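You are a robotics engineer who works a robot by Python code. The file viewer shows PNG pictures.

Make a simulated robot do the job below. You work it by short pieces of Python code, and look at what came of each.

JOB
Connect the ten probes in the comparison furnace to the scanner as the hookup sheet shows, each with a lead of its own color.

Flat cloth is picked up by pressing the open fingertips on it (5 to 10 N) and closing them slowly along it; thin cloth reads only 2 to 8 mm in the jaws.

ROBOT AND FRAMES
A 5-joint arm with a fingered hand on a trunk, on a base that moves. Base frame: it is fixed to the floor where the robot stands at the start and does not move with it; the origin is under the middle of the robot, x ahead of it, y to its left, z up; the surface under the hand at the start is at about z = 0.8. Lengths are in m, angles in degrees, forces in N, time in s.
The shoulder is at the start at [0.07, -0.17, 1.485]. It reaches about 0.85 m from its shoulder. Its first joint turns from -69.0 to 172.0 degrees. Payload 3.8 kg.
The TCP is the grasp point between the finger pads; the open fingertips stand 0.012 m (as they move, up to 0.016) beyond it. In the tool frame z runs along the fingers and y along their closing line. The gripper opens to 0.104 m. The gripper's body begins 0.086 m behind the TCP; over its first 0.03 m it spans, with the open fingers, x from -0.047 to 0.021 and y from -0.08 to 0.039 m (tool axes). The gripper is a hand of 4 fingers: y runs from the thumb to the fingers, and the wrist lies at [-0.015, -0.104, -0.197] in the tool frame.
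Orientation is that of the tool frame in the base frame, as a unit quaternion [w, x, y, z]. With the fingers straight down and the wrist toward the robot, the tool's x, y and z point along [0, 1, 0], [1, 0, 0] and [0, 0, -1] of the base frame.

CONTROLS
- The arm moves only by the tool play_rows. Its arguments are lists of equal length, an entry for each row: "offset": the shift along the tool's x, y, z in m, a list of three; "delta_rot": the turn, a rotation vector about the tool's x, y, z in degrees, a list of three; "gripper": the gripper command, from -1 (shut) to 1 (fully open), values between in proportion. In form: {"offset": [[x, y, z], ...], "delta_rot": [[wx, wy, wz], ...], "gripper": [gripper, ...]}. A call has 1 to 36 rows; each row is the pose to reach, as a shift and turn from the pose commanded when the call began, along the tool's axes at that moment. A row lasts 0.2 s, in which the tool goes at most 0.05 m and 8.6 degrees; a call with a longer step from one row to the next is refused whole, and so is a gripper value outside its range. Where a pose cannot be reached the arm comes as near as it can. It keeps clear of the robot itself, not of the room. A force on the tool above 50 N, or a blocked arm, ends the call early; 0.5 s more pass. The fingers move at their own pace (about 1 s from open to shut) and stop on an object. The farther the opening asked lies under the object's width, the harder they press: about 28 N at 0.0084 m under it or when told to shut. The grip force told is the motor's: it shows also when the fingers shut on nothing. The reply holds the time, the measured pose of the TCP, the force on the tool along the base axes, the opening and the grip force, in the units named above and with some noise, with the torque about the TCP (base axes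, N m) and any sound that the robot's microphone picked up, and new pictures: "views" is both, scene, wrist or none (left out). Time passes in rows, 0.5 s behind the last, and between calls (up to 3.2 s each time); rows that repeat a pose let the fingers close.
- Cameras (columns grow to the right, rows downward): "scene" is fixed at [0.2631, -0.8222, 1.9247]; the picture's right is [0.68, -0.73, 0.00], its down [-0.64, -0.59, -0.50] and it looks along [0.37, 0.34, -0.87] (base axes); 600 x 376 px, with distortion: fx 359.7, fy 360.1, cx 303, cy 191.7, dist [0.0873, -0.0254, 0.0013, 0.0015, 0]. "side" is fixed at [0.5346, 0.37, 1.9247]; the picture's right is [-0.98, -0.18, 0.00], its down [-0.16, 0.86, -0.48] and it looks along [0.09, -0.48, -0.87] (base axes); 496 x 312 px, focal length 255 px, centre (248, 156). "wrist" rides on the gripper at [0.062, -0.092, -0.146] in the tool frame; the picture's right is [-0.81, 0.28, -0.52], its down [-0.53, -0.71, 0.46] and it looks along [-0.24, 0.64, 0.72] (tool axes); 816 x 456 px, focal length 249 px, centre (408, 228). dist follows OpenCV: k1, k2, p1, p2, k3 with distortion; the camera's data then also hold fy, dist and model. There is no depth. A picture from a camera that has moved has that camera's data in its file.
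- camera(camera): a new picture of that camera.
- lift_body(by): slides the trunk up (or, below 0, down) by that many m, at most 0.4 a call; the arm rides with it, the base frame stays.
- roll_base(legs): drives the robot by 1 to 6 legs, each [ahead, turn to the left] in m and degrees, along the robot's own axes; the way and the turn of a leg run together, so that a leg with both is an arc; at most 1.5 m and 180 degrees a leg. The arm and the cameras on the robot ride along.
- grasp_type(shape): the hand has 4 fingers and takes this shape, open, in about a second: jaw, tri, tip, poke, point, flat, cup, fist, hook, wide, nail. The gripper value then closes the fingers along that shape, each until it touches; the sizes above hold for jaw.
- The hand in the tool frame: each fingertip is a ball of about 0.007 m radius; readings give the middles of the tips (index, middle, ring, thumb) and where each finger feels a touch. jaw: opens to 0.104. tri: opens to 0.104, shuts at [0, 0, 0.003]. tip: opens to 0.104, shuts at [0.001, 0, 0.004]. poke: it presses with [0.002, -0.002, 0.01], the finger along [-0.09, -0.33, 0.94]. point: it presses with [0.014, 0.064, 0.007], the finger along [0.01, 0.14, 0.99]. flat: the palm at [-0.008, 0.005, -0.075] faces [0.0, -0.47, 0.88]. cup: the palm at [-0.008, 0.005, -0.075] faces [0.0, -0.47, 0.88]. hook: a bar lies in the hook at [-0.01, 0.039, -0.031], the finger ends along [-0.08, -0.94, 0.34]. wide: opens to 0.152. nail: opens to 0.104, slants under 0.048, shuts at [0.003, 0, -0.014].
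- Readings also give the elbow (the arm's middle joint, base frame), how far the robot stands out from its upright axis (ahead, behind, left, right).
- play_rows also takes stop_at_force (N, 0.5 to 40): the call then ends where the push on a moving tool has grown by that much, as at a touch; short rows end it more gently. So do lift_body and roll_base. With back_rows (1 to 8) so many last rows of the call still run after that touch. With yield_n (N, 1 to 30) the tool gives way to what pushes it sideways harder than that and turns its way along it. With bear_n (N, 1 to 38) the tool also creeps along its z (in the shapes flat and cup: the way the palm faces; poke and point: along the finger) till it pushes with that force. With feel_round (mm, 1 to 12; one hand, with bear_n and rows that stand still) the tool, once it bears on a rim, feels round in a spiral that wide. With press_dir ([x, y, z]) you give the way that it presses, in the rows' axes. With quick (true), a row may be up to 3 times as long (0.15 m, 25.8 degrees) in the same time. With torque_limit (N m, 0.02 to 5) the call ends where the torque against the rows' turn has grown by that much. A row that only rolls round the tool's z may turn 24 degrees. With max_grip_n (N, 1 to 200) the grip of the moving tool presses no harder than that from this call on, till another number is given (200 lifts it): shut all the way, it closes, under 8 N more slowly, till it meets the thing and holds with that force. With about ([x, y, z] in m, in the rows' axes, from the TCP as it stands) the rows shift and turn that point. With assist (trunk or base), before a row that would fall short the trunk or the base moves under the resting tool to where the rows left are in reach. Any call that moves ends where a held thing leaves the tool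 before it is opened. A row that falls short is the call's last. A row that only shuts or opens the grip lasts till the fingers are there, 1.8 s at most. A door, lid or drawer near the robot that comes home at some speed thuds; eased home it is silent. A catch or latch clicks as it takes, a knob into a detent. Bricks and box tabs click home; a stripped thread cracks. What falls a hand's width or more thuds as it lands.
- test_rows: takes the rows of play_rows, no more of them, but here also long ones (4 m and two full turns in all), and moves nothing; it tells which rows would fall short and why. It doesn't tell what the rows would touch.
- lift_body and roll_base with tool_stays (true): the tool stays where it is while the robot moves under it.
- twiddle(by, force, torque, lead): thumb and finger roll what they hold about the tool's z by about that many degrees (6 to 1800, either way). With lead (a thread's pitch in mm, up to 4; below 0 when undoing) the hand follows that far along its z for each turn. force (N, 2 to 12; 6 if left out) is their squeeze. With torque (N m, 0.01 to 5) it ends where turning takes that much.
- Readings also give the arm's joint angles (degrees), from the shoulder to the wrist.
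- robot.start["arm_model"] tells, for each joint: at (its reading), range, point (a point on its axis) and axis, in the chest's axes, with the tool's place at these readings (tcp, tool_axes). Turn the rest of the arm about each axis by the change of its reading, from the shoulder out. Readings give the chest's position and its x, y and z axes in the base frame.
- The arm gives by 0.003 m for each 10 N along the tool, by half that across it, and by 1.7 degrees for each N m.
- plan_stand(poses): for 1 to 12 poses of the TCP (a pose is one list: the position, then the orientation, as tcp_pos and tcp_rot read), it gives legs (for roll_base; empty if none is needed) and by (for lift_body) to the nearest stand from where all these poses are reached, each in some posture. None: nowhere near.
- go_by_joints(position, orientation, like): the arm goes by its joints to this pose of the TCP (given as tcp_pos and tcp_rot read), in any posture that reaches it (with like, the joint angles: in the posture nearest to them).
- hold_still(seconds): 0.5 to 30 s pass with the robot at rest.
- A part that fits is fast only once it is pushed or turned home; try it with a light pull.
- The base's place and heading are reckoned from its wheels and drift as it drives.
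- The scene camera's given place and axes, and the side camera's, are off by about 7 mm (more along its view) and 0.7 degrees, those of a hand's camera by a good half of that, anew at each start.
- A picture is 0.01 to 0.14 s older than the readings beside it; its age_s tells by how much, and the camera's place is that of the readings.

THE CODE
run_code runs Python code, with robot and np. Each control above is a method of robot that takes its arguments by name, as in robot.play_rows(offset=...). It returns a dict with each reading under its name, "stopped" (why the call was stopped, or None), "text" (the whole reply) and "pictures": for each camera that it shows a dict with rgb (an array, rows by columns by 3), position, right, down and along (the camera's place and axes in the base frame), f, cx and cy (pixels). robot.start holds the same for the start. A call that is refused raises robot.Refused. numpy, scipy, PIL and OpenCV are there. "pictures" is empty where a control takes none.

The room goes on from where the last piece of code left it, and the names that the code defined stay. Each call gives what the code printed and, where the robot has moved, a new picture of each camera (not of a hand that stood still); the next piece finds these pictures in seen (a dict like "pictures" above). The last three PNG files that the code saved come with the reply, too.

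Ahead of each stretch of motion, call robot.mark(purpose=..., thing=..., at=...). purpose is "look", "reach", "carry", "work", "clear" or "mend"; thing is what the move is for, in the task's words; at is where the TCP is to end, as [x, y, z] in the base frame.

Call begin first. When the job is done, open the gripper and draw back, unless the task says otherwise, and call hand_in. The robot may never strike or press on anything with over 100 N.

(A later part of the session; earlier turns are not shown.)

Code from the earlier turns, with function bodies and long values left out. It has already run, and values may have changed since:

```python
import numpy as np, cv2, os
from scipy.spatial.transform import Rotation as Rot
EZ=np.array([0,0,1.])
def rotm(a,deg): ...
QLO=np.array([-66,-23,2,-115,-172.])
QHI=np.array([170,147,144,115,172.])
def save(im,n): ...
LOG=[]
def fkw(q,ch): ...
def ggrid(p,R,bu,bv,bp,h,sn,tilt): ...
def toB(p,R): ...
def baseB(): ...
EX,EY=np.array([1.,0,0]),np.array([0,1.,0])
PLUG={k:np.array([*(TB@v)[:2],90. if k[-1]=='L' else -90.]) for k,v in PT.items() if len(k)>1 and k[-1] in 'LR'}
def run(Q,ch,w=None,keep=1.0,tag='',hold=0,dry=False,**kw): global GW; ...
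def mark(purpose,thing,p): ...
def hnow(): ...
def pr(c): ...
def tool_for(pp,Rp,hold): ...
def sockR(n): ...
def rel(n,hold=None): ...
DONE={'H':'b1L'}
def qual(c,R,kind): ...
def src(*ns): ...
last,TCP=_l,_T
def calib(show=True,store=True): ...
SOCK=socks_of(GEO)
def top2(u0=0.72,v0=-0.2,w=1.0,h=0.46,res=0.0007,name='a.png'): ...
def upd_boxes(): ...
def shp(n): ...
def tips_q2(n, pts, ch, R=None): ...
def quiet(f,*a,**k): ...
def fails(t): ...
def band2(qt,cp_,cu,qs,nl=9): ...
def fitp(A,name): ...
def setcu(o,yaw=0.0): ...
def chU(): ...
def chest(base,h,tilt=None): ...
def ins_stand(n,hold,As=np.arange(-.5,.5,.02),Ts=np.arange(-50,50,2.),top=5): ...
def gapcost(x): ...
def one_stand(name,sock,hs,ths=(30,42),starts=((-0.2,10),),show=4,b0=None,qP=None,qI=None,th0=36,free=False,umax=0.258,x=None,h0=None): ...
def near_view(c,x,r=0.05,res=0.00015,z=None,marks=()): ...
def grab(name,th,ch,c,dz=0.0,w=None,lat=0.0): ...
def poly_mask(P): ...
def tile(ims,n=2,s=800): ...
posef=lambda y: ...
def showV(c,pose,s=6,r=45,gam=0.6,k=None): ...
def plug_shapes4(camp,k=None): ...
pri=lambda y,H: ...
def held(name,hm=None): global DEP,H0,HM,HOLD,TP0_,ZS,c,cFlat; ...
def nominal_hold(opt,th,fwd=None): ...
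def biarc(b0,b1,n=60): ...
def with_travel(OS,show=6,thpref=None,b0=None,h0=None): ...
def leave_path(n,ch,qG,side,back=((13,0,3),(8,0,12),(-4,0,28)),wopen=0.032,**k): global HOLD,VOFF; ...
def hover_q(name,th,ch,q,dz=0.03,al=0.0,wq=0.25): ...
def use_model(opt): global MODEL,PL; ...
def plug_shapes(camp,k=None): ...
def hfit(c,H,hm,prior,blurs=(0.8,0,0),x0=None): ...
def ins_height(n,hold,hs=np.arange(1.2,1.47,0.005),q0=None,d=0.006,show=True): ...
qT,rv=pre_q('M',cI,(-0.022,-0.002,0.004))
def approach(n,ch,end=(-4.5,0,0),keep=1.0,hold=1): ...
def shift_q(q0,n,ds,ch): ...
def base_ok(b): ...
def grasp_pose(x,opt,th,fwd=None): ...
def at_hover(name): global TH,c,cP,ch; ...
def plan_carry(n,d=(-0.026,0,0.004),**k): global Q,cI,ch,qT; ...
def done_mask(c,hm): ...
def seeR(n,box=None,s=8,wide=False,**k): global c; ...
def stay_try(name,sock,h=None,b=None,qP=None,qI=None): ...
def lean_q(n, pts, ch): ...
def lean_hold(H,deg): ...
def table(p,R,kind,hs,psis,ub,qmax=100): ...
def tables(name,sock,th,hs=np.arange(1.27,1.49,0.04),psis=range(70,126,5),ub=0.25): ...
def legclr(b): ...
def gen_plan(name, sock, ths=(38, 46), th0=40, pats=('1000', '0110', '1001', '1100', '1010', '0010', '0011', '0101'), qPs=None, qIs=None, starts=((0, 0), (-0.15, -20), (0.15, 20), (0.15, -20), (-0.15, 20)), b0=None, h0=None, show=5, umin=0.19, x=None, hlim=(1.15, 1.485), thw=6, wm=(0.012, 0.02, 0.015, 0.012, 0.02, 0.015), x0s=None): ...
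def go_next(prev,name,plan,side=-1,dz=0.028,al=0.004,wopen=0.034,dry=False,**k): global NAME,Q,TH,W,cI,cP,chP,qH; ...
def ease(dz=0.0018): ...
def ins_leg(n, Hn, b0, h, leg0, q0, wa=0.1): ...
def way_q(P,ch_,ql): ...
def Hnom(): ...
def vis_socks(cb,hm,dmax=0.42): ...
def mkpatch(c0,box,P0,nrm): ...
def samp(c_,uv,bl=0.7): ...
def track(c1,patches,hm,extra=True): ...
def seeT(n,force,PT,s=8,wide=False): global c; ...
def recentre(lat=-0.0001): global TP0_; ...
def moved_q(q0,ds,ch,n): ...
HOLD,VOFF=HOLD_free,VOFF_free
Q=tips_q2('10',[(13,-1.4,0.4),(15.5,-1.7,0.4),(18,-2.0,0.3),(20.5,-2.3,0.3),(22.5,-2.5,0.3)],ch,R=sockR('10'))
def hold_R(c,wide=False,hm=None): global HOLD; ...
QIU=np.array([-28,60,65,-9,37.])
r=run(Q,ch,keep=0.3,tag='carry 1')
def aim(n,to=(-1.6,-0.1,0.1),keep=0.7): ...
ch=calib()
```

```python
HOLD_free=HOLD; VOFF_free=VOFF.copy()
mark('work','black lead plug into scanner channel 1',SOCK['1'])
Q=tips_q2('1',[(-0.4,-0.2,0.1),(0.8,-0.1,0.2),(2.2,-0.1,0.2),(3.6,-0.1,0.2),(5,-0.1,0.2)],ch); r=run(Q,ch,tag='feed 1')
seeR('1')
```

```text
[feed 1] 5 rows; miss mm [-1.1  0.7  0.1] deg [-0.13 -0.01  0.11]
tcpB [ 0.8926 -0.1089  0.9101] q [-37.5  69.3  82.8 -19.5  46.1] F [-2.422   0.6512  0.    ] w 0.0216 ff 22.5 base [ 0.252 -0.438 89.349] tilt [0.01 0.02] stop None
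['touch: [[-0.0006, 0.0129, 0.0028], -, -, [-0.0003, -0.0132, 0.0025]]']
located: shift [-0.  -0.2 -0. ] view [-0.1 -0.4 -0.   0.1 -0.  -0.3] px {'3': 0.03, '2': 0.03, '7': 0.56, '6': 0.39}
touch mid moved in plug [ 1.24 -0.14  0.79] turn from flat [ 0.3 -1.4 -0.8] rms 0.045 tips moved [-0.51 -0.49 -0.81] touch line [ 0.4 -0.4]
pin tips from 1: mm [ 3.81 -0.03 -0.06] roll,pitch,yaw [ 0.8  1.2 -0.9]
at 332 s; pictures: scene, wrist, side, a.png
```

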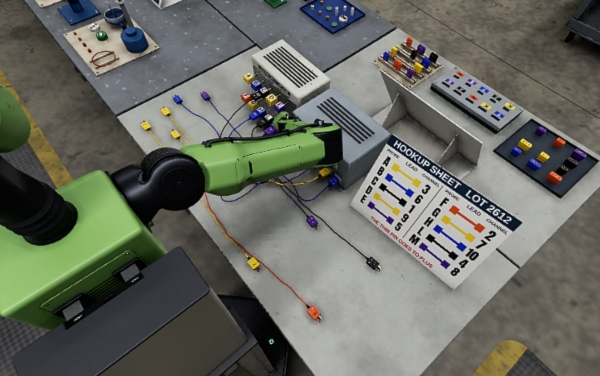

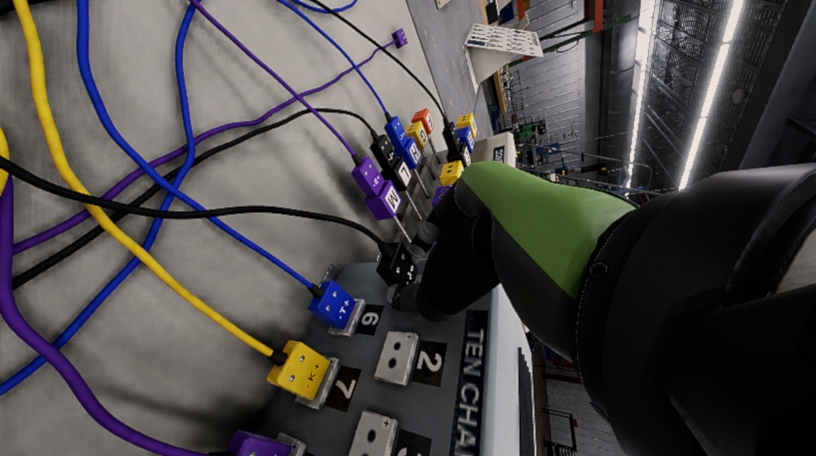

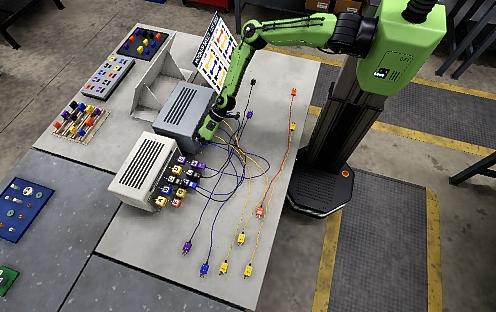

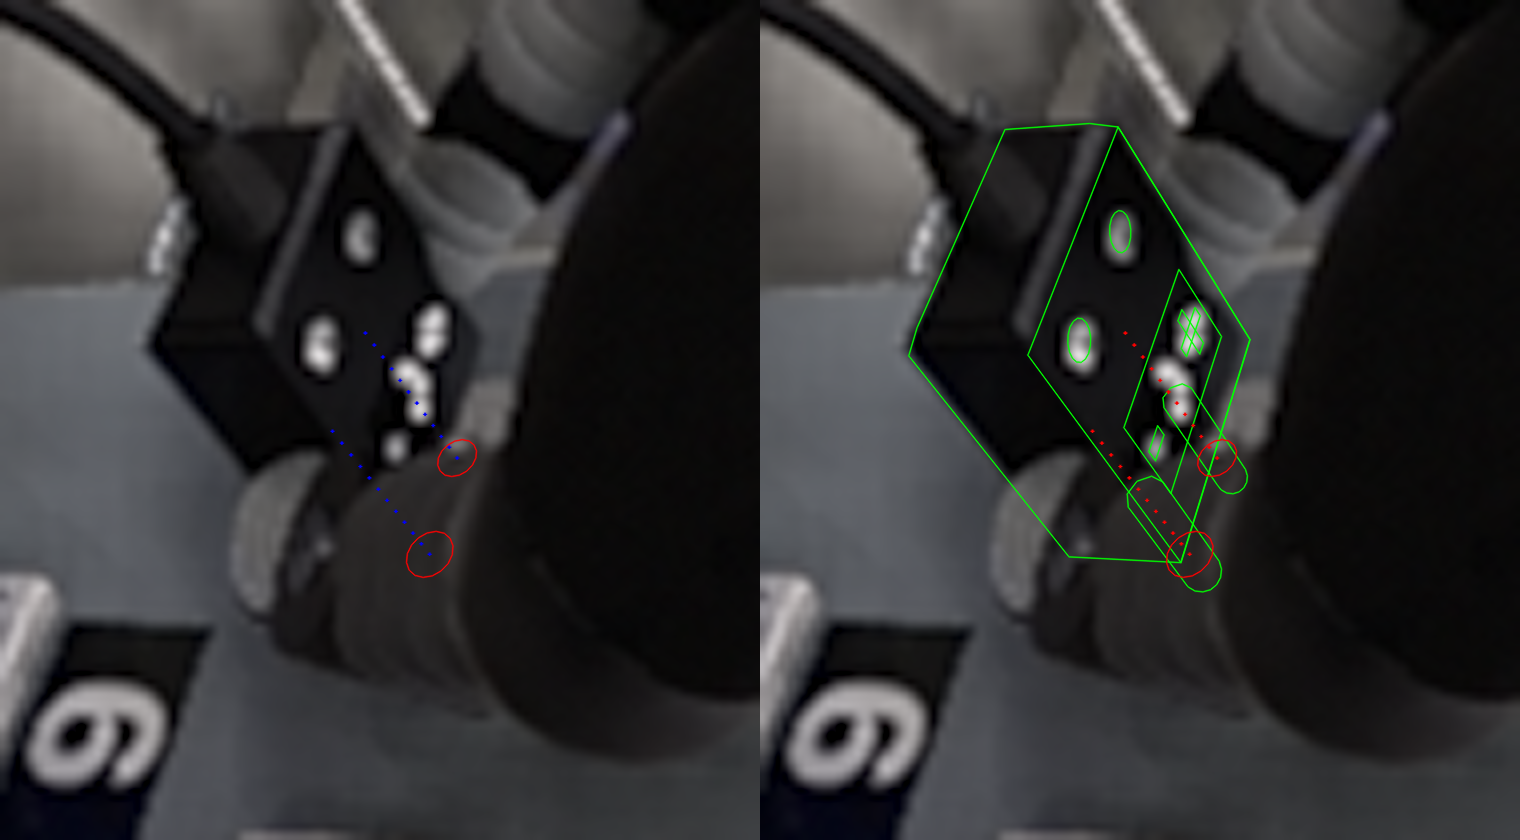

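```python
def home(n,dv=-2.4,dz=0.0,v0=0.0,z0=0.0,end=24.5,start=6.5,tag=None):
    global HOLD,VOFF,Q
    HOLD,VOFF=HOLD_free,VOFF_free; us=np.r_[start,np.linspace(start+2,end-1.3,6),end]
    Q=tips_q2(n,[(u,v0+dv*np.clip((u-5)/(end-5),0,1),z0+dz*np.clip((u-5)/(end-5),0,1)) for u in us],ch,R=sockR(n)); return run(Q,ch,tag=tag or 'home '+n)
home('1',dv=-2.3,v0=-0.2); seeR('1')
```

```text
[home 1] 8 rows; miss mm [-11.7   3.4   1.9] deg [-0.08  0.54  0.25]
tcpB [ 0.9016 -0.1089  0.9121] q [-37.2  69.4  78.9 -13.9  47.4] F [-17.1545   2.5069  -2.2   ] w 0.0199 ff 28.4 base [ 0.252 -0.438 89.348] tilt [-0.13  0.03] stop None
['touch: [[0.0002, 0.0133, 0.0034], -, -, [0.0025, -0.0114, 0.0027]]']
located: shift [ 0.2 -0.2  0. ] view [ 0.3 -0.9 -0.9 -0.2  0.3 -0.6] px {'3': 0.03, '2': 0.13, '7': 0.52, '6': 0.24}
touch mid moved in plug [ 1.9  -0.26  0.87] turn from flat [-0.6 -3.5 -2.4] rms 0.044 tips moved [-2.33 -0.04 -1.18] touch line [3.1 2.1]
pin tips from 1: mm [11.49  0.27 -0.12] roll,pitch,yaw [ 1.3  0.7 -2.1]
at 334 s; pictures: scene, wrist, side, a.png
```

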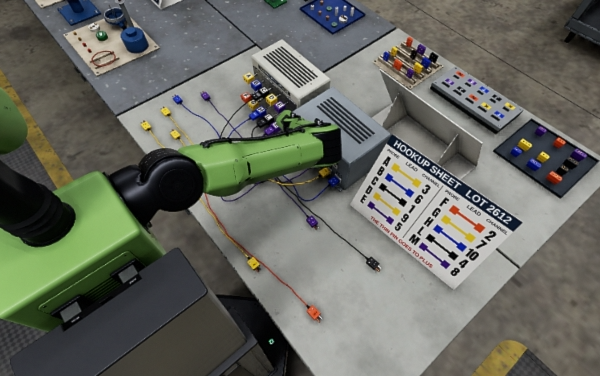

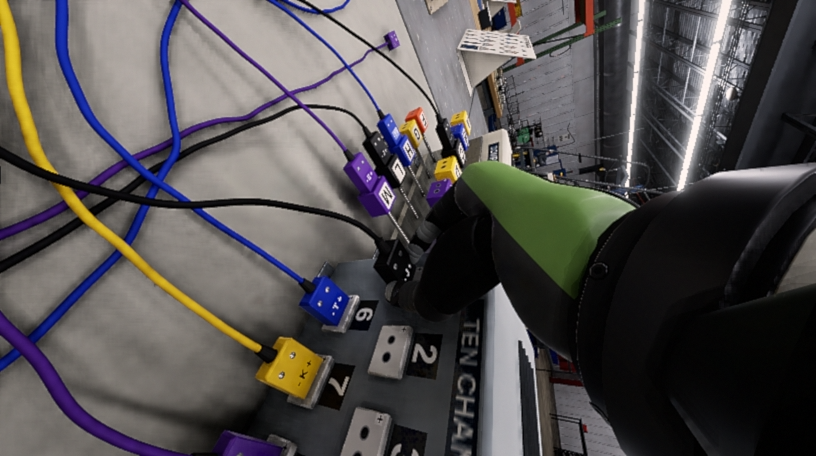

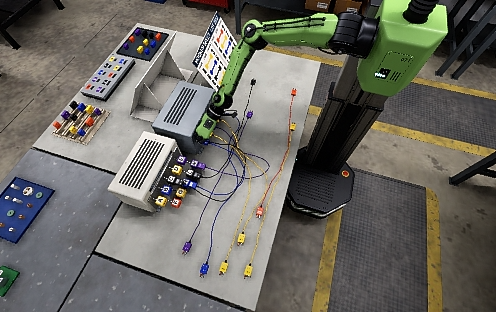

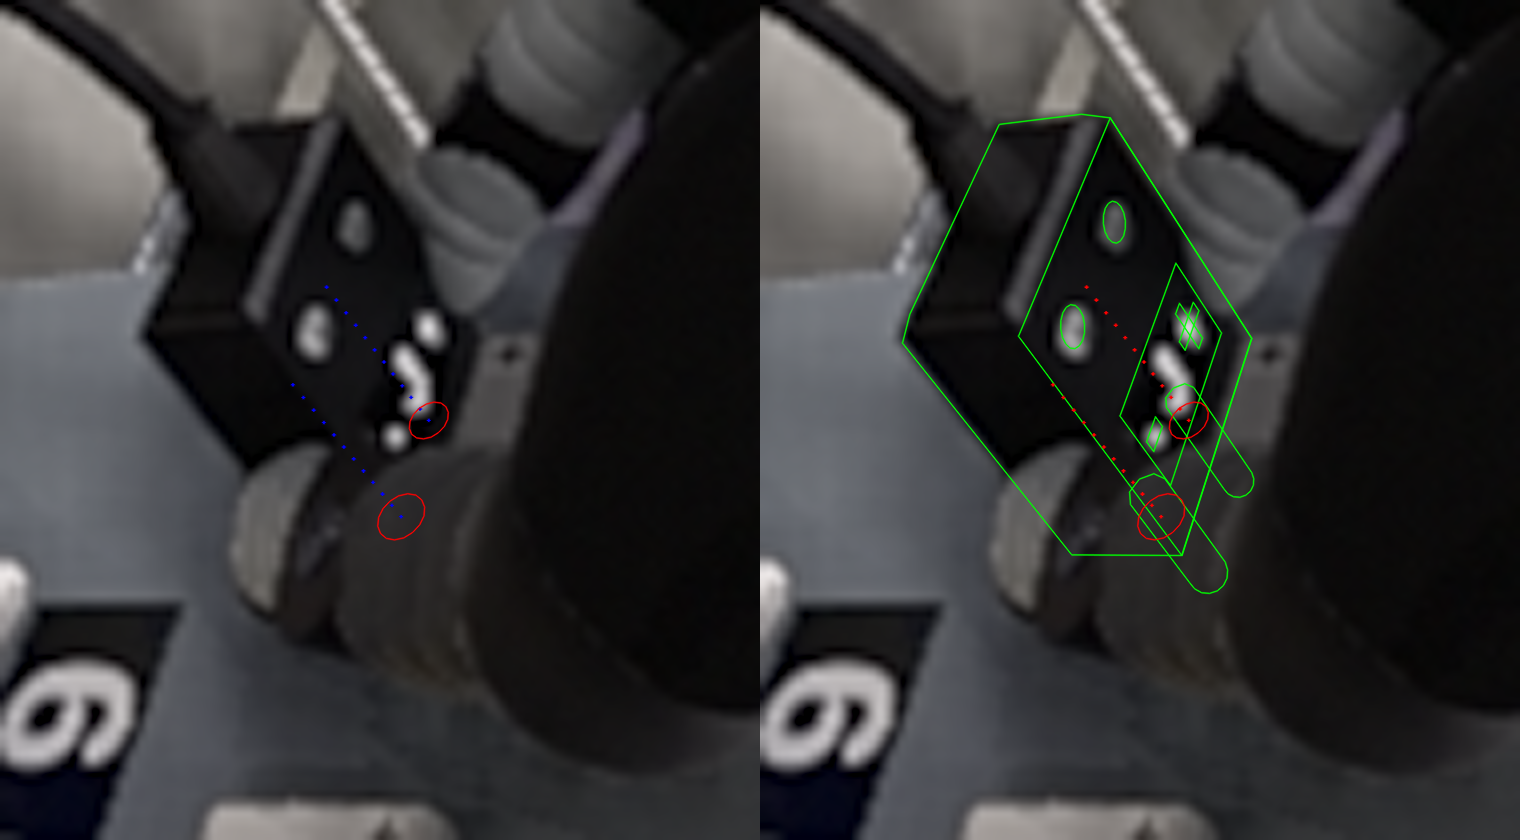

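```python
HOLD,VOFF=HOLD_free,VOFF_free
Q=tips_q2('1',[(25,-1.8,-0.8),(26,-1.7,-1.0),(27,-1.8,-1.1),(27.6,-1.9,-1.1)],ch,R=sockR('1')); r=run(Q,ch,tag='home 1b'); seeR('1')
```

```text
[home 1b] 4 rows; miss mm [-9.1  1.9  0.8] deg [-0.09  0.39  0.15]
tcpB [ 0.9073 -0.1098  0.9099] q [-36.3  68.7  77.7 -13.   46.5] F [-16.1536   0.5314  -0.9   ] w 0.0198 ff 27.8 base [ 0.252 -0.438 89.352] tilt [-0.14  0.01] stop None
['touch: [[0.0008, 0.0127, 0.0036], -, [-0.0363, 0.0171, -0.032], [0.0018, -0.0124, 0.0027]]', 'heard: snap']
located: shift [-0.3 -0.1  0. ] view [-0.5 -0.2  0.2  0.1  0.1  0.1] px {'3': 0.07, '2': 0.08, '7': 0.56, '6': 0.5}
touch mid moved in plug [ 2.08 -0.61  0.17] turn from flat [-1.2 -4.5 -1.2] rms 0.039 tips moved [-2.36  0.04 -0.15] touch line [2.1 0.7]
pin tips from 1: mm [15.92  0.23  0.04] roll,pitch,yaw [ 1.2 -0.5 -0.8]
at 335 s; pictures: scene, wrist, side, a.png
```

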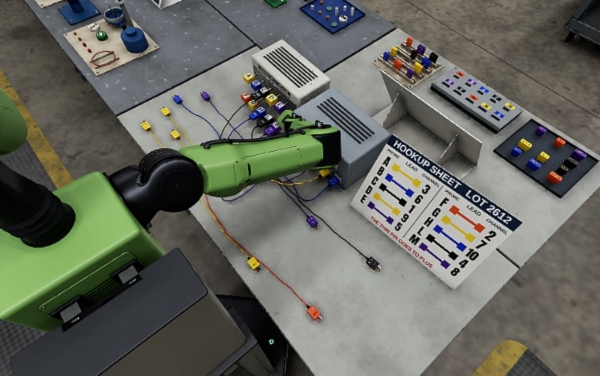

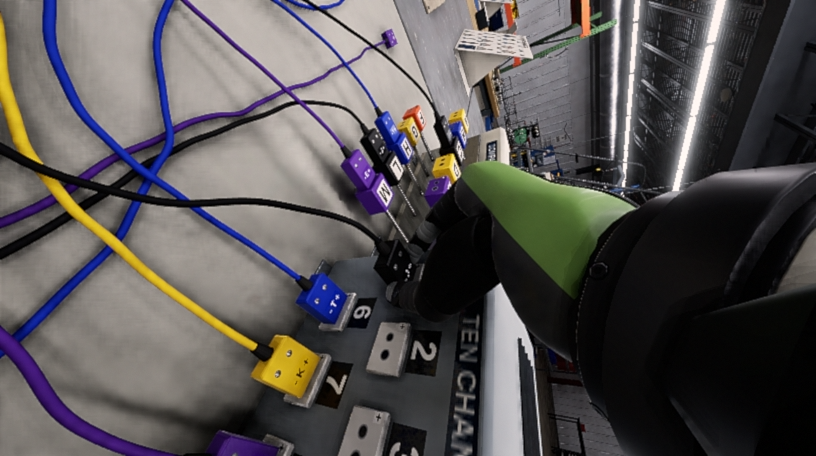

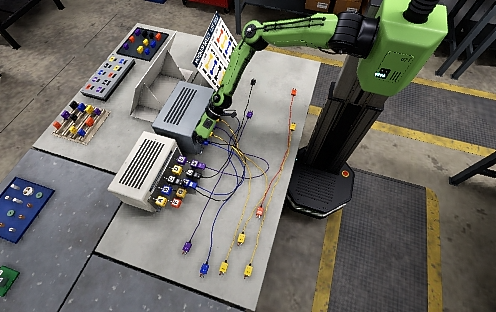

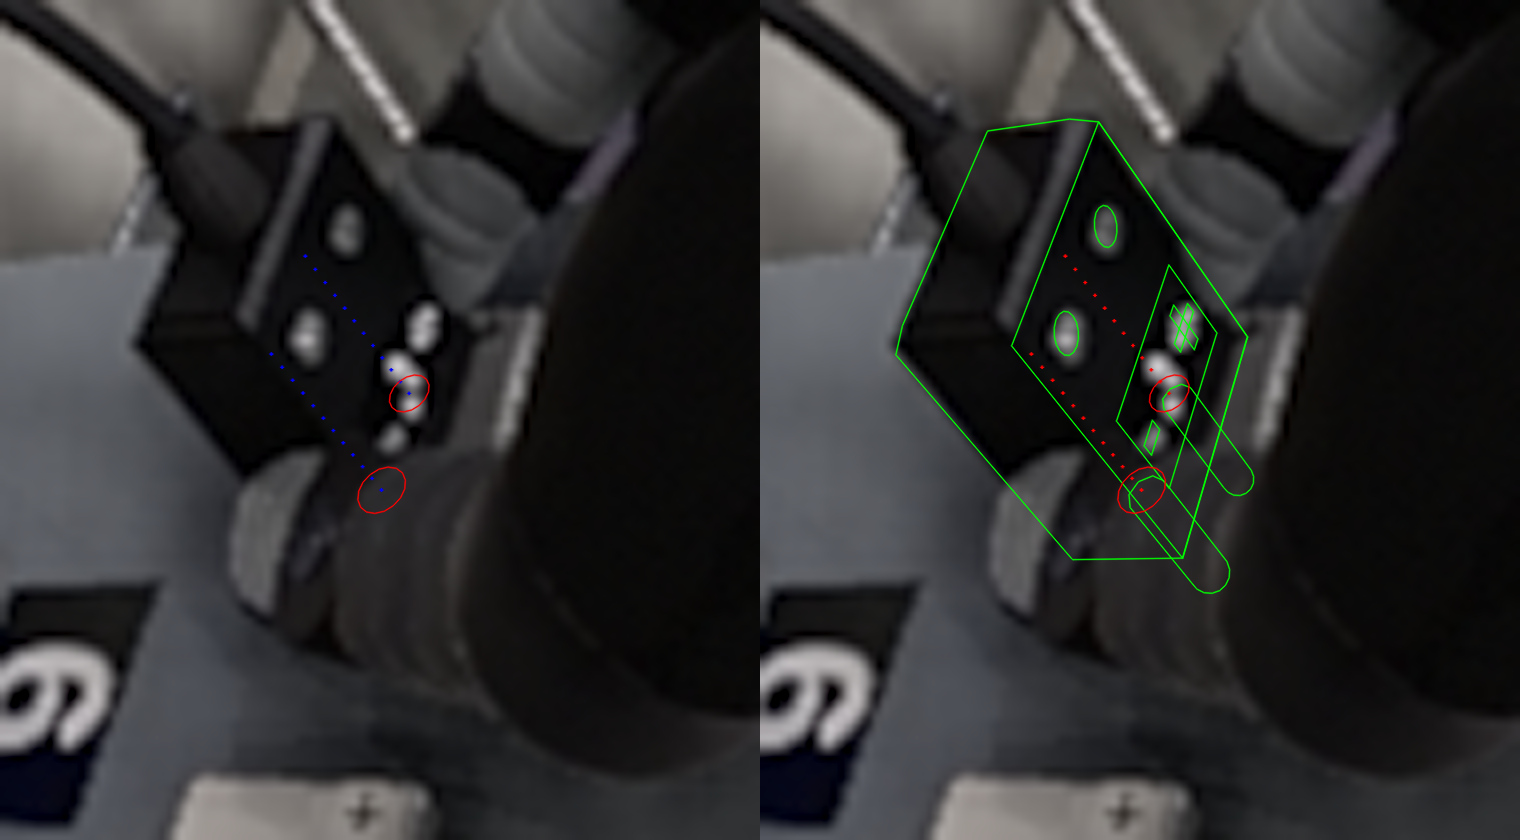

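```python
DONE['1']='k2R'; upd_boxes(); TILT=rotm(EX,0.02)
top2(u0=0.70,v0=-0.2,w=1.3,h=0.52,res=0.0008)
PLUG['oR']=np.array([0.555,-0.620,-87.0])
for ub in(0.25,0.2): print('u_b',ub); tables('oR','2',38,psis=range(80,136,5),hs=np.arange(1.33,1.50,0.03),ub=ub)
```

```text
u_b 0.25
psi       80           85           90           95          100          105          110          115          120          125          130          135     
1.33       -            -            -            -            -            -            -            -      -0.662( 4.1)       -            -            -     
1.36       -            -            -            -            -            -            -      -0.732( 6.1) -0.680( 1.0) -0.650( 2.9)       -            -     
1.39       -            -            -            -            -            -            -      -0.780( 4.6) -0.702( 0.4) -0.664( 0.5)       -            -     
1.42       -            -            -            -            -            -            -            -      -0.729( 0.2) -0.679( 0.2) -0.647( 0.4) -0.621( 1.5)
1.45       -            -            -            -            -            -            -            -      -0.766( 0.2) -0.698( 0.2) -0.658( 0.2) -0.628( 0.1)
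1.48       -            -            -            -            -            -            -            -      -0.835( 0.2) -0.721( 0.2) -0.671( 0.2) -0.635( 0.1)

1.33 -0.447( 2.3) -0.490( 2.2) -0.532( 2.3) -0.571( 2.6) -0.609( 3.1) -0.644( 3.5) -0.675( 3.8) -0.701( 3.7) -0.723( 3.7) -0.739( 4.1) -0.749( 5.8) -0.751(17.4)
1.36 -0.430( 1.5) -0.473( 1.3) -0.515( 1.1) -0.554( 1.1) -0.590( 1.1) -0.624( 1.2) -0.655( 1.4) -0.682( 1.6) -0.704( 2.0) -0.721( 2.8) -0.731( 5.7) -0.729(56.3)
1.39 -0.416( 1.4) -0.460( 1.1) -0.502( 1.0) -0.541( 0.9) -0.577( 0.8) -0.611( 0.9) -0.641( 1.0) -0.667( 1.2) -0.688( 1.6) -0.704( 3.0) -0.710(15.0)       -     
1.42 -0.402( 1.5) -0.449( 1.2) -0.493( 1.0) -0.532( 0.9) -0.569( 0.9) -0.601( 0.9) -0.630( 1.0) -0.655( 1.3) -0.674( 2.2) -0.685( 8.2) -0.674(57.7)       -     
1.45 -0.389( 1.6) -0.439( 1.4) -0.484( 1.2) -0.525( 1.1) -0.562( 1.1) -0.594( 1.2) -0.621( 1.4) -0.643( 2.3) -0.656( 8.3)       -            -            -     
1.48 -0.374( 1.9) -0.428( 1.6) -0.476( 1.5) -0.518( 1.5) -0.555( 1.5) -0.585( 1.9) -0.609( 3.1) -0.623(16.9)       -            -            -            -     
u_b 0.2
psi       80           85           90           95          100          105          110          115          120          125          130          135     
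1.33       -            -            -            -            -      -0.700( 6.1) -0.640( 3.1)       -            -            -            -            -     
1.36       -            -            -            -            -            -      -0.676( 0.5) -0.635( 2.8)       -            -            -            -     
1.39       -            -            -            -            -            -      -0.730( 0.7) -0.662( 0.3) -0.629( 2.2)       -            -            -     
1.42       -            -            -            -            -            -            -      -0.696( 0.3) -0.649( 0.2) -0.619( 1.3)       -            -     
1.45       -            -            -            -            -            -            -      -0.746( 0.3) -0.673( 0.2) -0.635( 0.2) -0.607( 0.4) -0.584( 1.0)
1.48       -            -            -            -            -            -            -            -      -0.706( 0.2) -0.653( 0.2) -0.618( 0.1) -0.590( 0.1)

1.33 -0.430( 5.0) -0.474( 4.5) -0.515( 4.4) -0.554( 4.5) -0.589( 4.7) -0.621( 4.9) -0.649( 5.1) -0.671( 5.8) -0.687( 7.7) -0.694(15.3) -0.688(85.4)       -     
1.36 -0.408( 3.4) -0.452( 2.8) -0.494( 2.6) -0.533( 2.5) -0.568( 2.5) -0.600( 2.7) -0.628( 3.2) -0.650( 4.3) -0.666( 7.3) -0.671(28.3)       -            -     
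1.39 -0.387( 3.0) -0.433( 2.5) -0.475( 2.2) -0.515( 2.1) -0.551( 2.1) -0.582( 2.3) -0.609( 2.9) -0.630( 4.6) -0.643(12.2)       -            -            -     
1.42 -0.365( 3.2) -0.413( 2.6) -0.458( 2.3) -0.498( 2.2) -0.534( 2.2) -0.565( 2.7) -0.591( 3.8) -0.608( 8.5)       -            -            -            -     
1.45 -0.340( 3.7) -0.393( 3.0) -0.440( 2.7) -0.481( 2.7) -0.517( 3.0) -0.547( 4.1) -0.568( 8.7)       -            -            -            -            -     
1.48 -0.309( 4.8) -0.368( 4.0) -0.417( 3.7) -0.460( 4.0) -0.494( 5.5) -0.519(13.1) -0.518(68.8)       -            -            -            -            -
at 335 s; pictures: a.png
```

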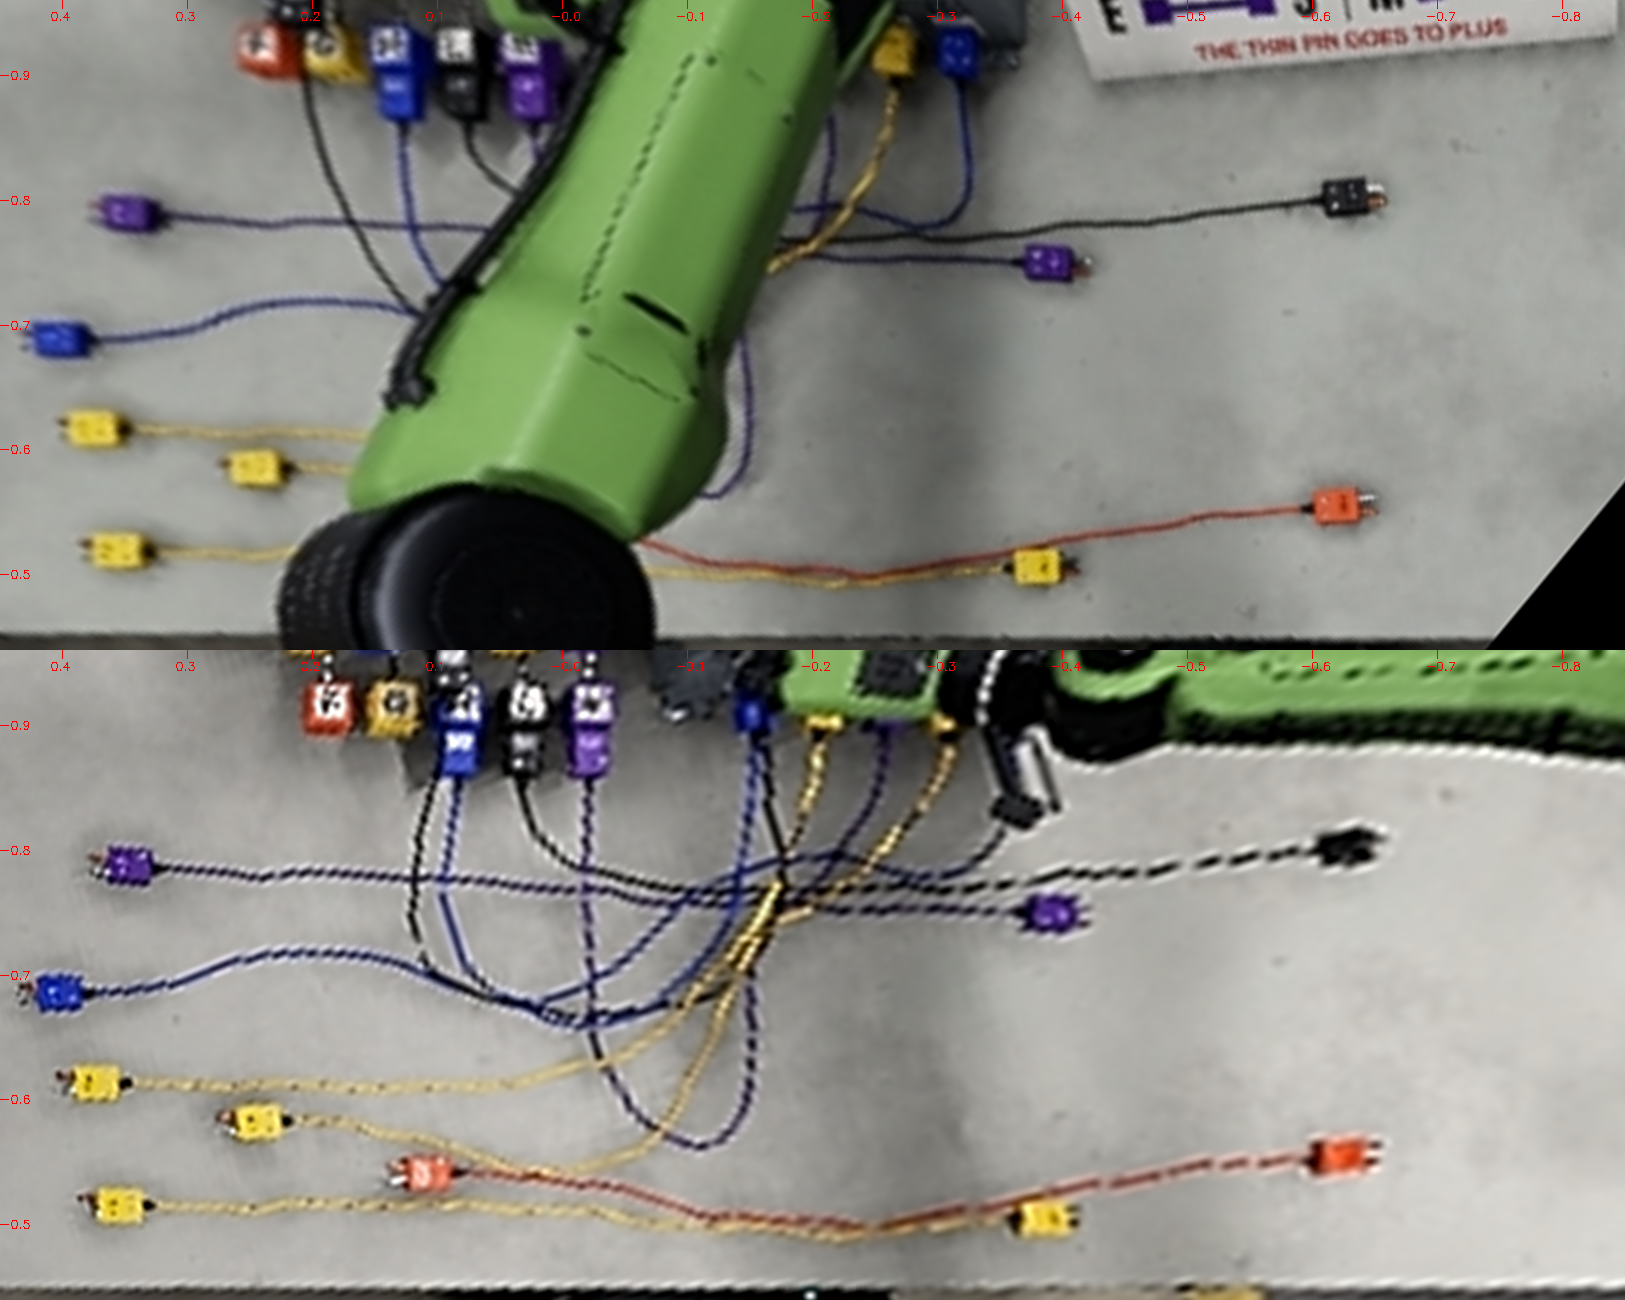

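```python
def stands(p,R,kind,h,ps,ub,qmax=100,qc=5):
    V=np.arange(-0.95,0.6,0.01); out=[]
    for sn in(1,-1):
        g,q,nn=ggrid(p,R,V*0+ub,V,V*0+ps,h,sn,TILT); ok=(q>QLO).all(-1)&(q<QHI).all(-1)
        for i in np.where(ok[:-1]&ok[1:]&(g[:-1]*g[1:]<0)&(np.abs(q[:-1]-q[1:]).max(-1)<30))[0]:
            t=g[i]/(g[i]-g[i+1]); c_=dict(a=0,t=0,h=h,b=np.array([ub,V[i]+0.01*t,ps]),q=q[i]+t*(q[i+1]-q[i]))
            if c_['q'][0]<qmax and base_ok(c_['b']) and qual(c_,R,kind)<qc: out.append(c_)
    return out
def two_stand(name,sock,th,hs,psis,ubs,qI,leg0=(0.1,-25),show=5,b0=None,h0=None,wa=0.03):
    b0=baseB() if b0 is None else b0; h0=hnow() if h0 is None else h0; out=[]; p,R=grasp_pose(PLUG[name],name[-1],th); Hn=nominal_hold(name[-1],th)
    for h in hs:
        for ps in psis:
            for ub in ubs:
                for c_ in stands(p,R,'pick',h,ps,ub):
                    d=quiet(ins_leg,sock,Hn,c_['b'],h,leg0,qI,wa); pp,RR=fkw(d['q'],chest(d['b'],h))[2:]; res=np.linalg.norm(pp-tool_for(SOCK[sock]-[0.006,0,0],sockR(sock),Hn)[0])*1000+np.degrees(Rot.from_matrix(RR@tool_for(SOCK[sock],sockR(sock),Hn)[1].T).magnitude())
                    bi=biarc(b0,c_['b'],20); out.append((c_['qc']+d['qc']+bi[0]+abs(d['a'])*2+abs(d['t'])/25+res+(0.8+3*abs(h-h0))*(abs(h-h0)>0.004)+10*max(0.235-d['b'][0],0)+(0 if base_ok(d['b']) else 5),'x',th,c_,d,np.array(bi[1]).ravel(),res))
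    out.sort(key=lambda r:r[0])
    for r in out[:show]: print(f'total {r[0]:.1f} res {r[6]:.1f} legs',r[5].round(3)); pr(r[3]); pr(r[4])
    return out
GP=two_stand('oR','2',38,(hnow(),1.42,1.45),range(110,140,3),(0.2,0.215,0.23,0.245),QIU)
```

```text
total 8.0 res 0.0 legs [-0.186  0.     0.014 47.608]
a 0.000 t 0.0 h 1.450 b [  0.245  -0.613 137.   ] q [-56.   5.  83. -79. 124.] k [-0.6 -0.7 -0.1] ax [ 0.5 -0.5  0.7] s 0.15 gap 0 qc 0.3 tot 0.0
a 0.074 t -33.5 h 1.450 b [  0.208  -0.55  103.496] q [-23.  56.  44.   2.  33.] k [ 1.1  1.1 -0.6] ax [-0.8  0.7  0. ] s 0.11 gap 1 qc 2.7 tot 0.0
total 9.7 res 0.0 legs [-0.236  0.     0.058 41.608]
a 0.000 t 0.0 h 1.420 b [  0.23   -0.621 131.   ] q [-59.  10.  94. -85. 121.] k [-0.7 -0.7 -0.2] ax [ 0.4 -0.5  0.7] s 0.17 gap 0 qc 1.5 tot 0.0
a 0.086 t -28.5 h 1.420 b [  0.192  -0.545 102.504] q [-29.  61.  49.   1.  39.] k [ 1.1  1.2 -0.7] ax [-0.8  0.6 -0.1] s 0.12 gap 1 qc 2.9 tot 0.0
total 9.7 res 0.0 legs [-0.318  0.     0.127 32.608]
a 0.000 t 0.0 h 1.390 b [  0.215  -0.637 122.   ] q [-60.  17. 103. -93. 117.] k [-0.8 -0.7 -0.4] ax [ 0.3 -0.6  0.7] s 0.18 gap 0 qc 1.8 tot 0.0
a 0.113 t -22.3 h 1.390 b [ 0.175 -0.532 99.654] q [-33.  66.  54.  -0.  44.] k [ 1.3  1.5 -1. ] ax [-0.8  0.5 -0.1] s 0.14 gap 1 qc 3.5 tot 0.0
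total 10.9 res 0.0 legs [-0.426  0.     0.219 26.608]
a 0.000 t 0.0 h 1.390 b [  0.2    -0.653 116.   ] q [-56.  21. 104. -96. 112.] k [-0.9 -0.5 -0.5] ax [ 0.3 -0.7  0.7] s 0.18 gap 0 qc 0.4 tot 0.0
a 0.151 t -16.5 h 1.390 b [ 0.154 -0.51  99.508] q [-33.  66.  48.   6.  43.] k [ 1.7  1.5 -1.2] ax [-0.8  0.6 -0.1] s 0.14 gap 1 qc 5.9 tot 0.0
total 11.3 res 0.0 legs [-0.294  0.     0.117 35.608]
a 0.000 t 0.0 h 1.390 b [  0.215  -0.622 125.   ] q [-62.  15. 102. -90. 119.] k [-0.8 -0.7 -0.3] ax [ 0.4 -0.6  0.7] s 0.18 gap 0 qc 3.5 tot 0.0
a 0.097 t -25.6 h 1.390 b [ 0.179 -0.533 99.408] q [-33.  66.  55.  -1.  44.] k [ 1.2  1.5 -1. ] ax [-0.8  0.5 -0.1] s 0.14 gap 1 qc 3.3 tot 0.0
at 335 s; pictures: none, as the robot has not moved
```

```python
PLUG['y2L']=np.array([0.585,0.243,89.0]); PLUG['y1L']=np.array([0.615,0.372,90.0]); PLUG['y3L']=np.array([0.518,0.355,90.0]); PLUG['b2L']=np.array([0.687,0.398,90.0]); PLUG['p1L']=np.array([0.788,0.345,87.0])
use_model('L'); hs_=np.arange(1.27,1.50,0.04); ps_=range(20,101,8)
print('psi ',' '.join(f'{p:^12d}' for p in ps_))
for nm in ['p1L','y2L','y1L','oL','b2L','y3L']:
    print(nm); table(*grasp_pose(PLUG[nm],'L',33),'pick',hs_,ps_,0.25)
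for n in 'EG':
    print(n); table(*tool_for(SOCK[n]-[0.006,0,0],sockR(n),nominal_hold('L',33)),'ins',hs_,ps_,0.25)
for l in LOG:
    if l['tag'].startswith(('home','pinch')): print(l['tag'],np.round(l['joint angles'],0)[[0,1,3,5,6]],l['robot x, y, heading'],l['chest position'][2],l['wrist_force'])
```

```text
-            -            -            -            -            -            -     
y1L
1.27  0.512( 2.1)  0.424( 0.4)       -            -            -            -            -            -            -            -            -     
1.31  0.555( 2.0)  0.447( 0.4)       -            -            -            -            -            -            -            -            -     
1.35       -       0.483( 0.4)       -            -            -            -            -            -            -            -            -     
1.39       -       0.543( 0.6)       -            -            -            -            -            -            -            -            -     
1.43       -            -            -            -            -            -            -            -            -            -            -     
1.47       -            -            -            -            -            -            -            -            -            -            -     
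oL
1.27  0.215( 2.4)  0.144( 0.6)       -            -            -            -            -            -            -            -            -     
1.31  0.248( 1.8)  0.162( 0.4)       -            -            -            -            -            -            -            -            -     
1.35  0.299( 1.5)  0.189( 0.3)  0.575(25.0)       -            -            -            -            -            -            -            -     
1.39       -       0.231( 0.4)  0.541(11.7)       -            -            -            -            -            -            -            -     
1.43       -       0.317( 0.6)  0.496( 3.3)       -            -            -            -            -            -            -            -     
1.47       -            -       0.430( 1.4)       -            -            -            -            -            -            -            -     
b2L
1.27       -       0.499( 1.1)  0.299( 0.1)       -            -            -            -            -            -            -            -     
1.31       -       0.534( 1.0)  0.308( 0.0)       -            -            -            -            -            -            -            -     
1.35       -            -       0.314( 0.0)       -            -            -            -            -            -            -            -     
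1.39       -            -       0.317( 0.0)       -            -            -            -            -            -            -            -     
1.43       -            -       0.317( 0.0)       -            -            -            -            -            -            -            -     
1.47       -            -       0.316( 0.0)       -            -            -            -            -            -            -            -     
y3L
1.27  0.453( 3.3)  0.388( 1.6)       -            -            -            -            -            -            -            -            -     
1.31  0.482( 2.2)  0.401( 0.6)       -            -            -            -            -            -            -            -            -     
1.35  0.524( 1.4)  0.422( 0.2)       -            -            -            -            -            -            -            -            -     
1.39       -       0.454( 0.2)       -            -            -            -            -            -            -            -            -     
1.43       -       0.512( 0.3)       -            -            -            -            -            -            -            -            -     
1.47       -            -            -            -            -            -            -            -            -            -            -     
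E
1.27  0.399( 0.9)  0.313( 0.8)  0.232( 0.7)  0.154( 3.8)       -            -            -            -            -            -      -0.387( 5.4)
1.31  0.435( 0.7)  0.344( 0.7)  0.260( 0.6)  0.179( 0.6)  0.098( 2.9)       -            -            -            -      -0.316( 6.3) -0.375( 2.4)
1.35  0.484( 0.6)  0.387( 0.5)  0.298( 0.5)  0.212( 0.5)  0.128( 0.6)  0.042( 1.6) -0.046( 4.4) -0.136( 6.4) -0.223( 5.5) -0.301( 2.8) -0.359( 2.9)
1.39  0.556( 0.6)  0.448( 0.4)  0.349( 0.4)  0.256( 0.5)  0.166( 0.5)  0.076( 0.8) -0.016( 1.6) -0.110( 2.8) -0.201( 3.0) -0.281( 3.1) -0.337( 4.5)
1.43       -            -       0.428( 0.3)  0.320( 0.4)  0.219( 0.8)  0.121( 2.0)  0.023( 3.2) -0.077( 4.0) -0.172( 4.4) -0.254( 4.9) -0.306( 7.7)
1.47       -            -            -       0.445( 0.3)  0.303( 1.6)  0.185( 4.0)  0.075( 5.7) -0.034( 6.5) -0.135( 6.9) -0.218( 7.4) -0.263(19.0)
G
1.27  0.557( 0.5)  0.474( 0.5)  0.395( 0.6)  0.318( 0.6)  0.241( 2.9)       -            -            -            -            -      -0.259( 5.2)
1.31       -       0.524( 0.4)  0.439( 0.5)  0.357( 0.6)  0.276( 1.0)  0.191( 2.9)  0.102( 7.5)       -            -      -0.174( 7.6) -0.242( 4.6)
1.35       -            -       0.504( 0.4)  0.412( 0.8)  0.323( 2.6)  0.232( 4.4)  0.138( 5.8)  0.039( 7.7) -0.061( 8.2) -0.152( 6.7) -0.220( 6.9)
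1.39       -            -            -       0.502( 1.8)  0.393( 5.6)       -            -            -            -            -            -     
1.43       -            -            -            -            -            -            -            -            -            -            -     
1.47       -            -            -            -            -            -            -            -            -            -            -     
home [  29.   53.   46. -102.  144.] [0.0371, -0.1374, 74.6] 1.2337 [-11.3, 2.0, 1.2]
home2 [  30.   53.   44. -100.  145.] [0.0371, -0.1374, 74.6] 1.234 [-15.1, 3.7, 4.9]
pinch k1L [-40.  73.  89. -18. 130.] [0.0929, -0.0377, 48.7] 1.2811 [1.1, 0.1, 4.6]
home L [ 23.  49.  50. -96. 148.] [0.04, -0.1352, 68.9] 1.2795 [-9.0, 1.6, 9.8]
home L [ 24.  49.  49. -95. 147.] [0.0399, -0.1353, 68.9] 1.2796 [-18.8, -1.1, 0.0]
home L [ 28.  48.  44. -96. 149.] [0.04, -0.1353, 68.9] 1.2796 [-17.6, 3.0, 3.2]
home L [ 29.  48.  43. -95. 148.] [0.04, -0.1353, 68.9] 1.2795 [-19.5, 0.4, -0.3]
home L [  22.   47.   54. -103.  152.] [0.0399, -0.1353, 68.9] 1.2778 [-14.2, -0.7, -0.3]
home L [  23.   47.   53. -102.  152.] [0.04, -0.1352, 68.9] 1.279 [-17.3, 2.3, 0.3]
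pinch k2L [-44.  67.  96. -45. 141.] [0.04, -0.1353, 68.9] 1.3249 [-1.4, 0.2, 7.6]
pinch k2L [  -6.   46.  104. -103.  129.] [0.0883, -0.0171, 64.0] 1.2394 [-6.4, 1.4, 18.5]
home C [  30.   50.   50. -104.  133.] [0.0883, -0.0171, 64.0] 1.3045 [-16.3, 0.4, 1.1]
pinch b2R [ -28.   38.   98. -105.   83.] [0.1288, -0.5256, 86.7] 1.3566 [-0.1, 0.0, 1.1]
home 6 [-26.  60.  61.  -8.  32.] [0.1289, -0.5256, 86.8] 1.3554 [-18.2, 1.4, 2.2]
pinch p2L [-43.  62. 128. -85. 145.] [0.1503, -0.3709, 82.8] 1.2376 [-4.3, -1.2, 12.6]
home M [  29.   44.   38. -100.  152.] [0.1503, -0.3709, 82.8] 1.3033 [-14.6, -1.2, -0.5]
pinch y1R [ -24.   30.   94. -110.   93.] [0.1462, -0.6151, 95.4] 1.3863 [-0.6, 0.0, 2.6]
home 7 [-29.  58.  53.  -3.  40.] [0.1463, -0.6151, 95.4] 1.386 [-12.2, 2.3, 3.6]
pinch p2R [-58.  32. 104. -88. 112.] [0.148, -0.6295, 88.2] 1.3861 [1.2, 0.6, 8.5]
pinch p2R b [-58.  32. 104. -87. 112.] [0.148, -0.6296, 88.2] 1.386 [1.0, 0.4, 3.5]
home 8 [-24.  56.  57.  -3.  35.] [0.148, -0.6296, 88.2] 1.3865 [-25.5, -2.0, 2.0]
home 8b [-24.  55.  59.  -9.  31.] [0.148, -0.6295, 88.1] 1.3856 [-18.9, -1.0, 1.0]
pinch y2R [ -42.   24.  104. -109.  104.] [0.1411, -0.6033, 102.2] 1.3865 [3.3, 0.5, 8.6]
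pinch y2R b [ -42.   24.  104. -109.  104.] [0.1411, -0.6034, 102.2] 1.3864 [1.0, 0.1, 4.0]
home 9 [-20.  51.  68. -13.  17.] [0.1454, -0.6111, 76.7] 1.3846 [-15.9, 3.1, -1.1]
pinch b1R [-26.  44.  79. -80.  74.] [0.1403, -0.634, 75.9] 1.386 [-0.2, -0.4, 0.5]
home 10 [-24.  53.  70. -11.  23.] [0.1403, -0.634, 75.9] 1.3856 [-13.7, 1.4, 0.7]
pinch k2R [-56.  38.  99. -83. 104.] [0.1745, -0.4694, 80.9] 1.3854 [-0.2, 1.4, 2.2]
home 1 [-37.  69.  79. -14.  47.] [0.1746, -0.4695, 80.9] 1.386 [-16.6, 5.0, -2.2]
home 1b [-36.  69.  78. -13.  46.] [0.1746, -0.4695, 80.9] 1.386 [-15.9, 2.9, -0.9]
at 335 s; pictures: none, as the robot has not moved
```

```python
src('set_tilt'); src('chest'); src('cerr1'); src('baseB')
_l=last
for l in LOG:
    if l['tag'].startswith('roll') or l is LOG[0]:
        b=l['robot x, y, heading']; A=np.array(l['chest axes']); Rb=rotm(EZ,b[2]); z=Rb.T@A[2]; p,R=toB(np.array([b[0],b[1],0]),Rb)
        print(p[:2].round(3),round(float(np.degrees(np.arctan2(R[1,0],R[0,0]))),1),'lean fwd,left',np.degrees(z[:2]).round(2),l['stopped'])
save(cv2.resize(robot.start['pictures']['side']['rgb'][100:312,230:496],None,fx=5,fy=5,interpolation=cv2.INTER_CUBIC),'a.png')
```

```text
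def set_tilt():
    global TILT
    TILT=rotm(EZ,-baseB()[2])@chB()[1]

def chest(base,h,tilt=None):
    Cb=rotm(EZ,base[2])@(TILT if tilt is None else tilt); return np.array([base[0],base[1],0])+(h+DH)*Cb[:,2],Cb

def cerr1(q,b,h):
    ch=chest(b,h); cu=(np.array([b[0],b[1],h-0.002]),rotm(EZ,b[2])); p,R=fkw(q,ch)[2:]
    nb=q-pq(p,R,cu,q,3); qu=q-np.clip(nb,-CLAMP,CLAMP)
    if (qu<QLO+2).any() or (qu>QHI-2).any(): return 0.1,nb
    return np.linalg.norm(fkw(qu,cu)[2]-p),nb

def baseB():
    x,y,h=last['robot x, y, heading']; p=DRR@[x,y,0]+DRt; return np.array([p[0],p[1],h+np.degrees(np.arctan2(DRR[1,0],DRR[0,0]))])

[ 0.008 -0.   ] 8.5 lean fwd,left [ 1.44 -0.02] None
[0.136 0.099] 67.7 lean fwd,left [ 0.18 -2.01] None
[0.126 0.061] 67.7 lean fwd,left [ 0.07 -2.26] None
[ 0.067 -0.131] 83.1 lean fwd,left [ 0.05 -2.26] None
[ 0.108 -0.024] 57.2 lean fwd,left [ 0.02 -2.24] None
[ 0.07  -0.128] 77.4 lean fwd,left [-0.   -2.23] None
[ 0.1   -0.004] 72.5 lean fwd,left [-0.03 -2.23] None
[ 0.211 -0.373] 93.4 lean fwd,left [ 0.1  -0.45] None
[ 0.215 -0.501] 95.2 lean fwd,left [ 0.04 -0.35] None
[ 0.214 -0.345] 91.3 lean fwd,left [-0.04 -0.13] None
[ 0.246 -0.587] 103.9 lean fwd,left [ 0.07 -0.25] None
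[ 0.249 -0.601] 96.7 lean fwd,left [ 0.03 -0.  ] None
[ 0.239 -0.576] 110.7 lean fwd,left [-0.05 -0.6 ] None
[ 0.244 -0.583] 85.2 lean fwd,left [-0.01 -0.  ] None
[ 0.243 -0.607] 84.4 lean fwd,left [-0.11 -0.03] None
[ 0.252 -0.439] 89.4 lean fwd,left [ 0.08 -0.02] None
at 335 s; pictures: a.png
```

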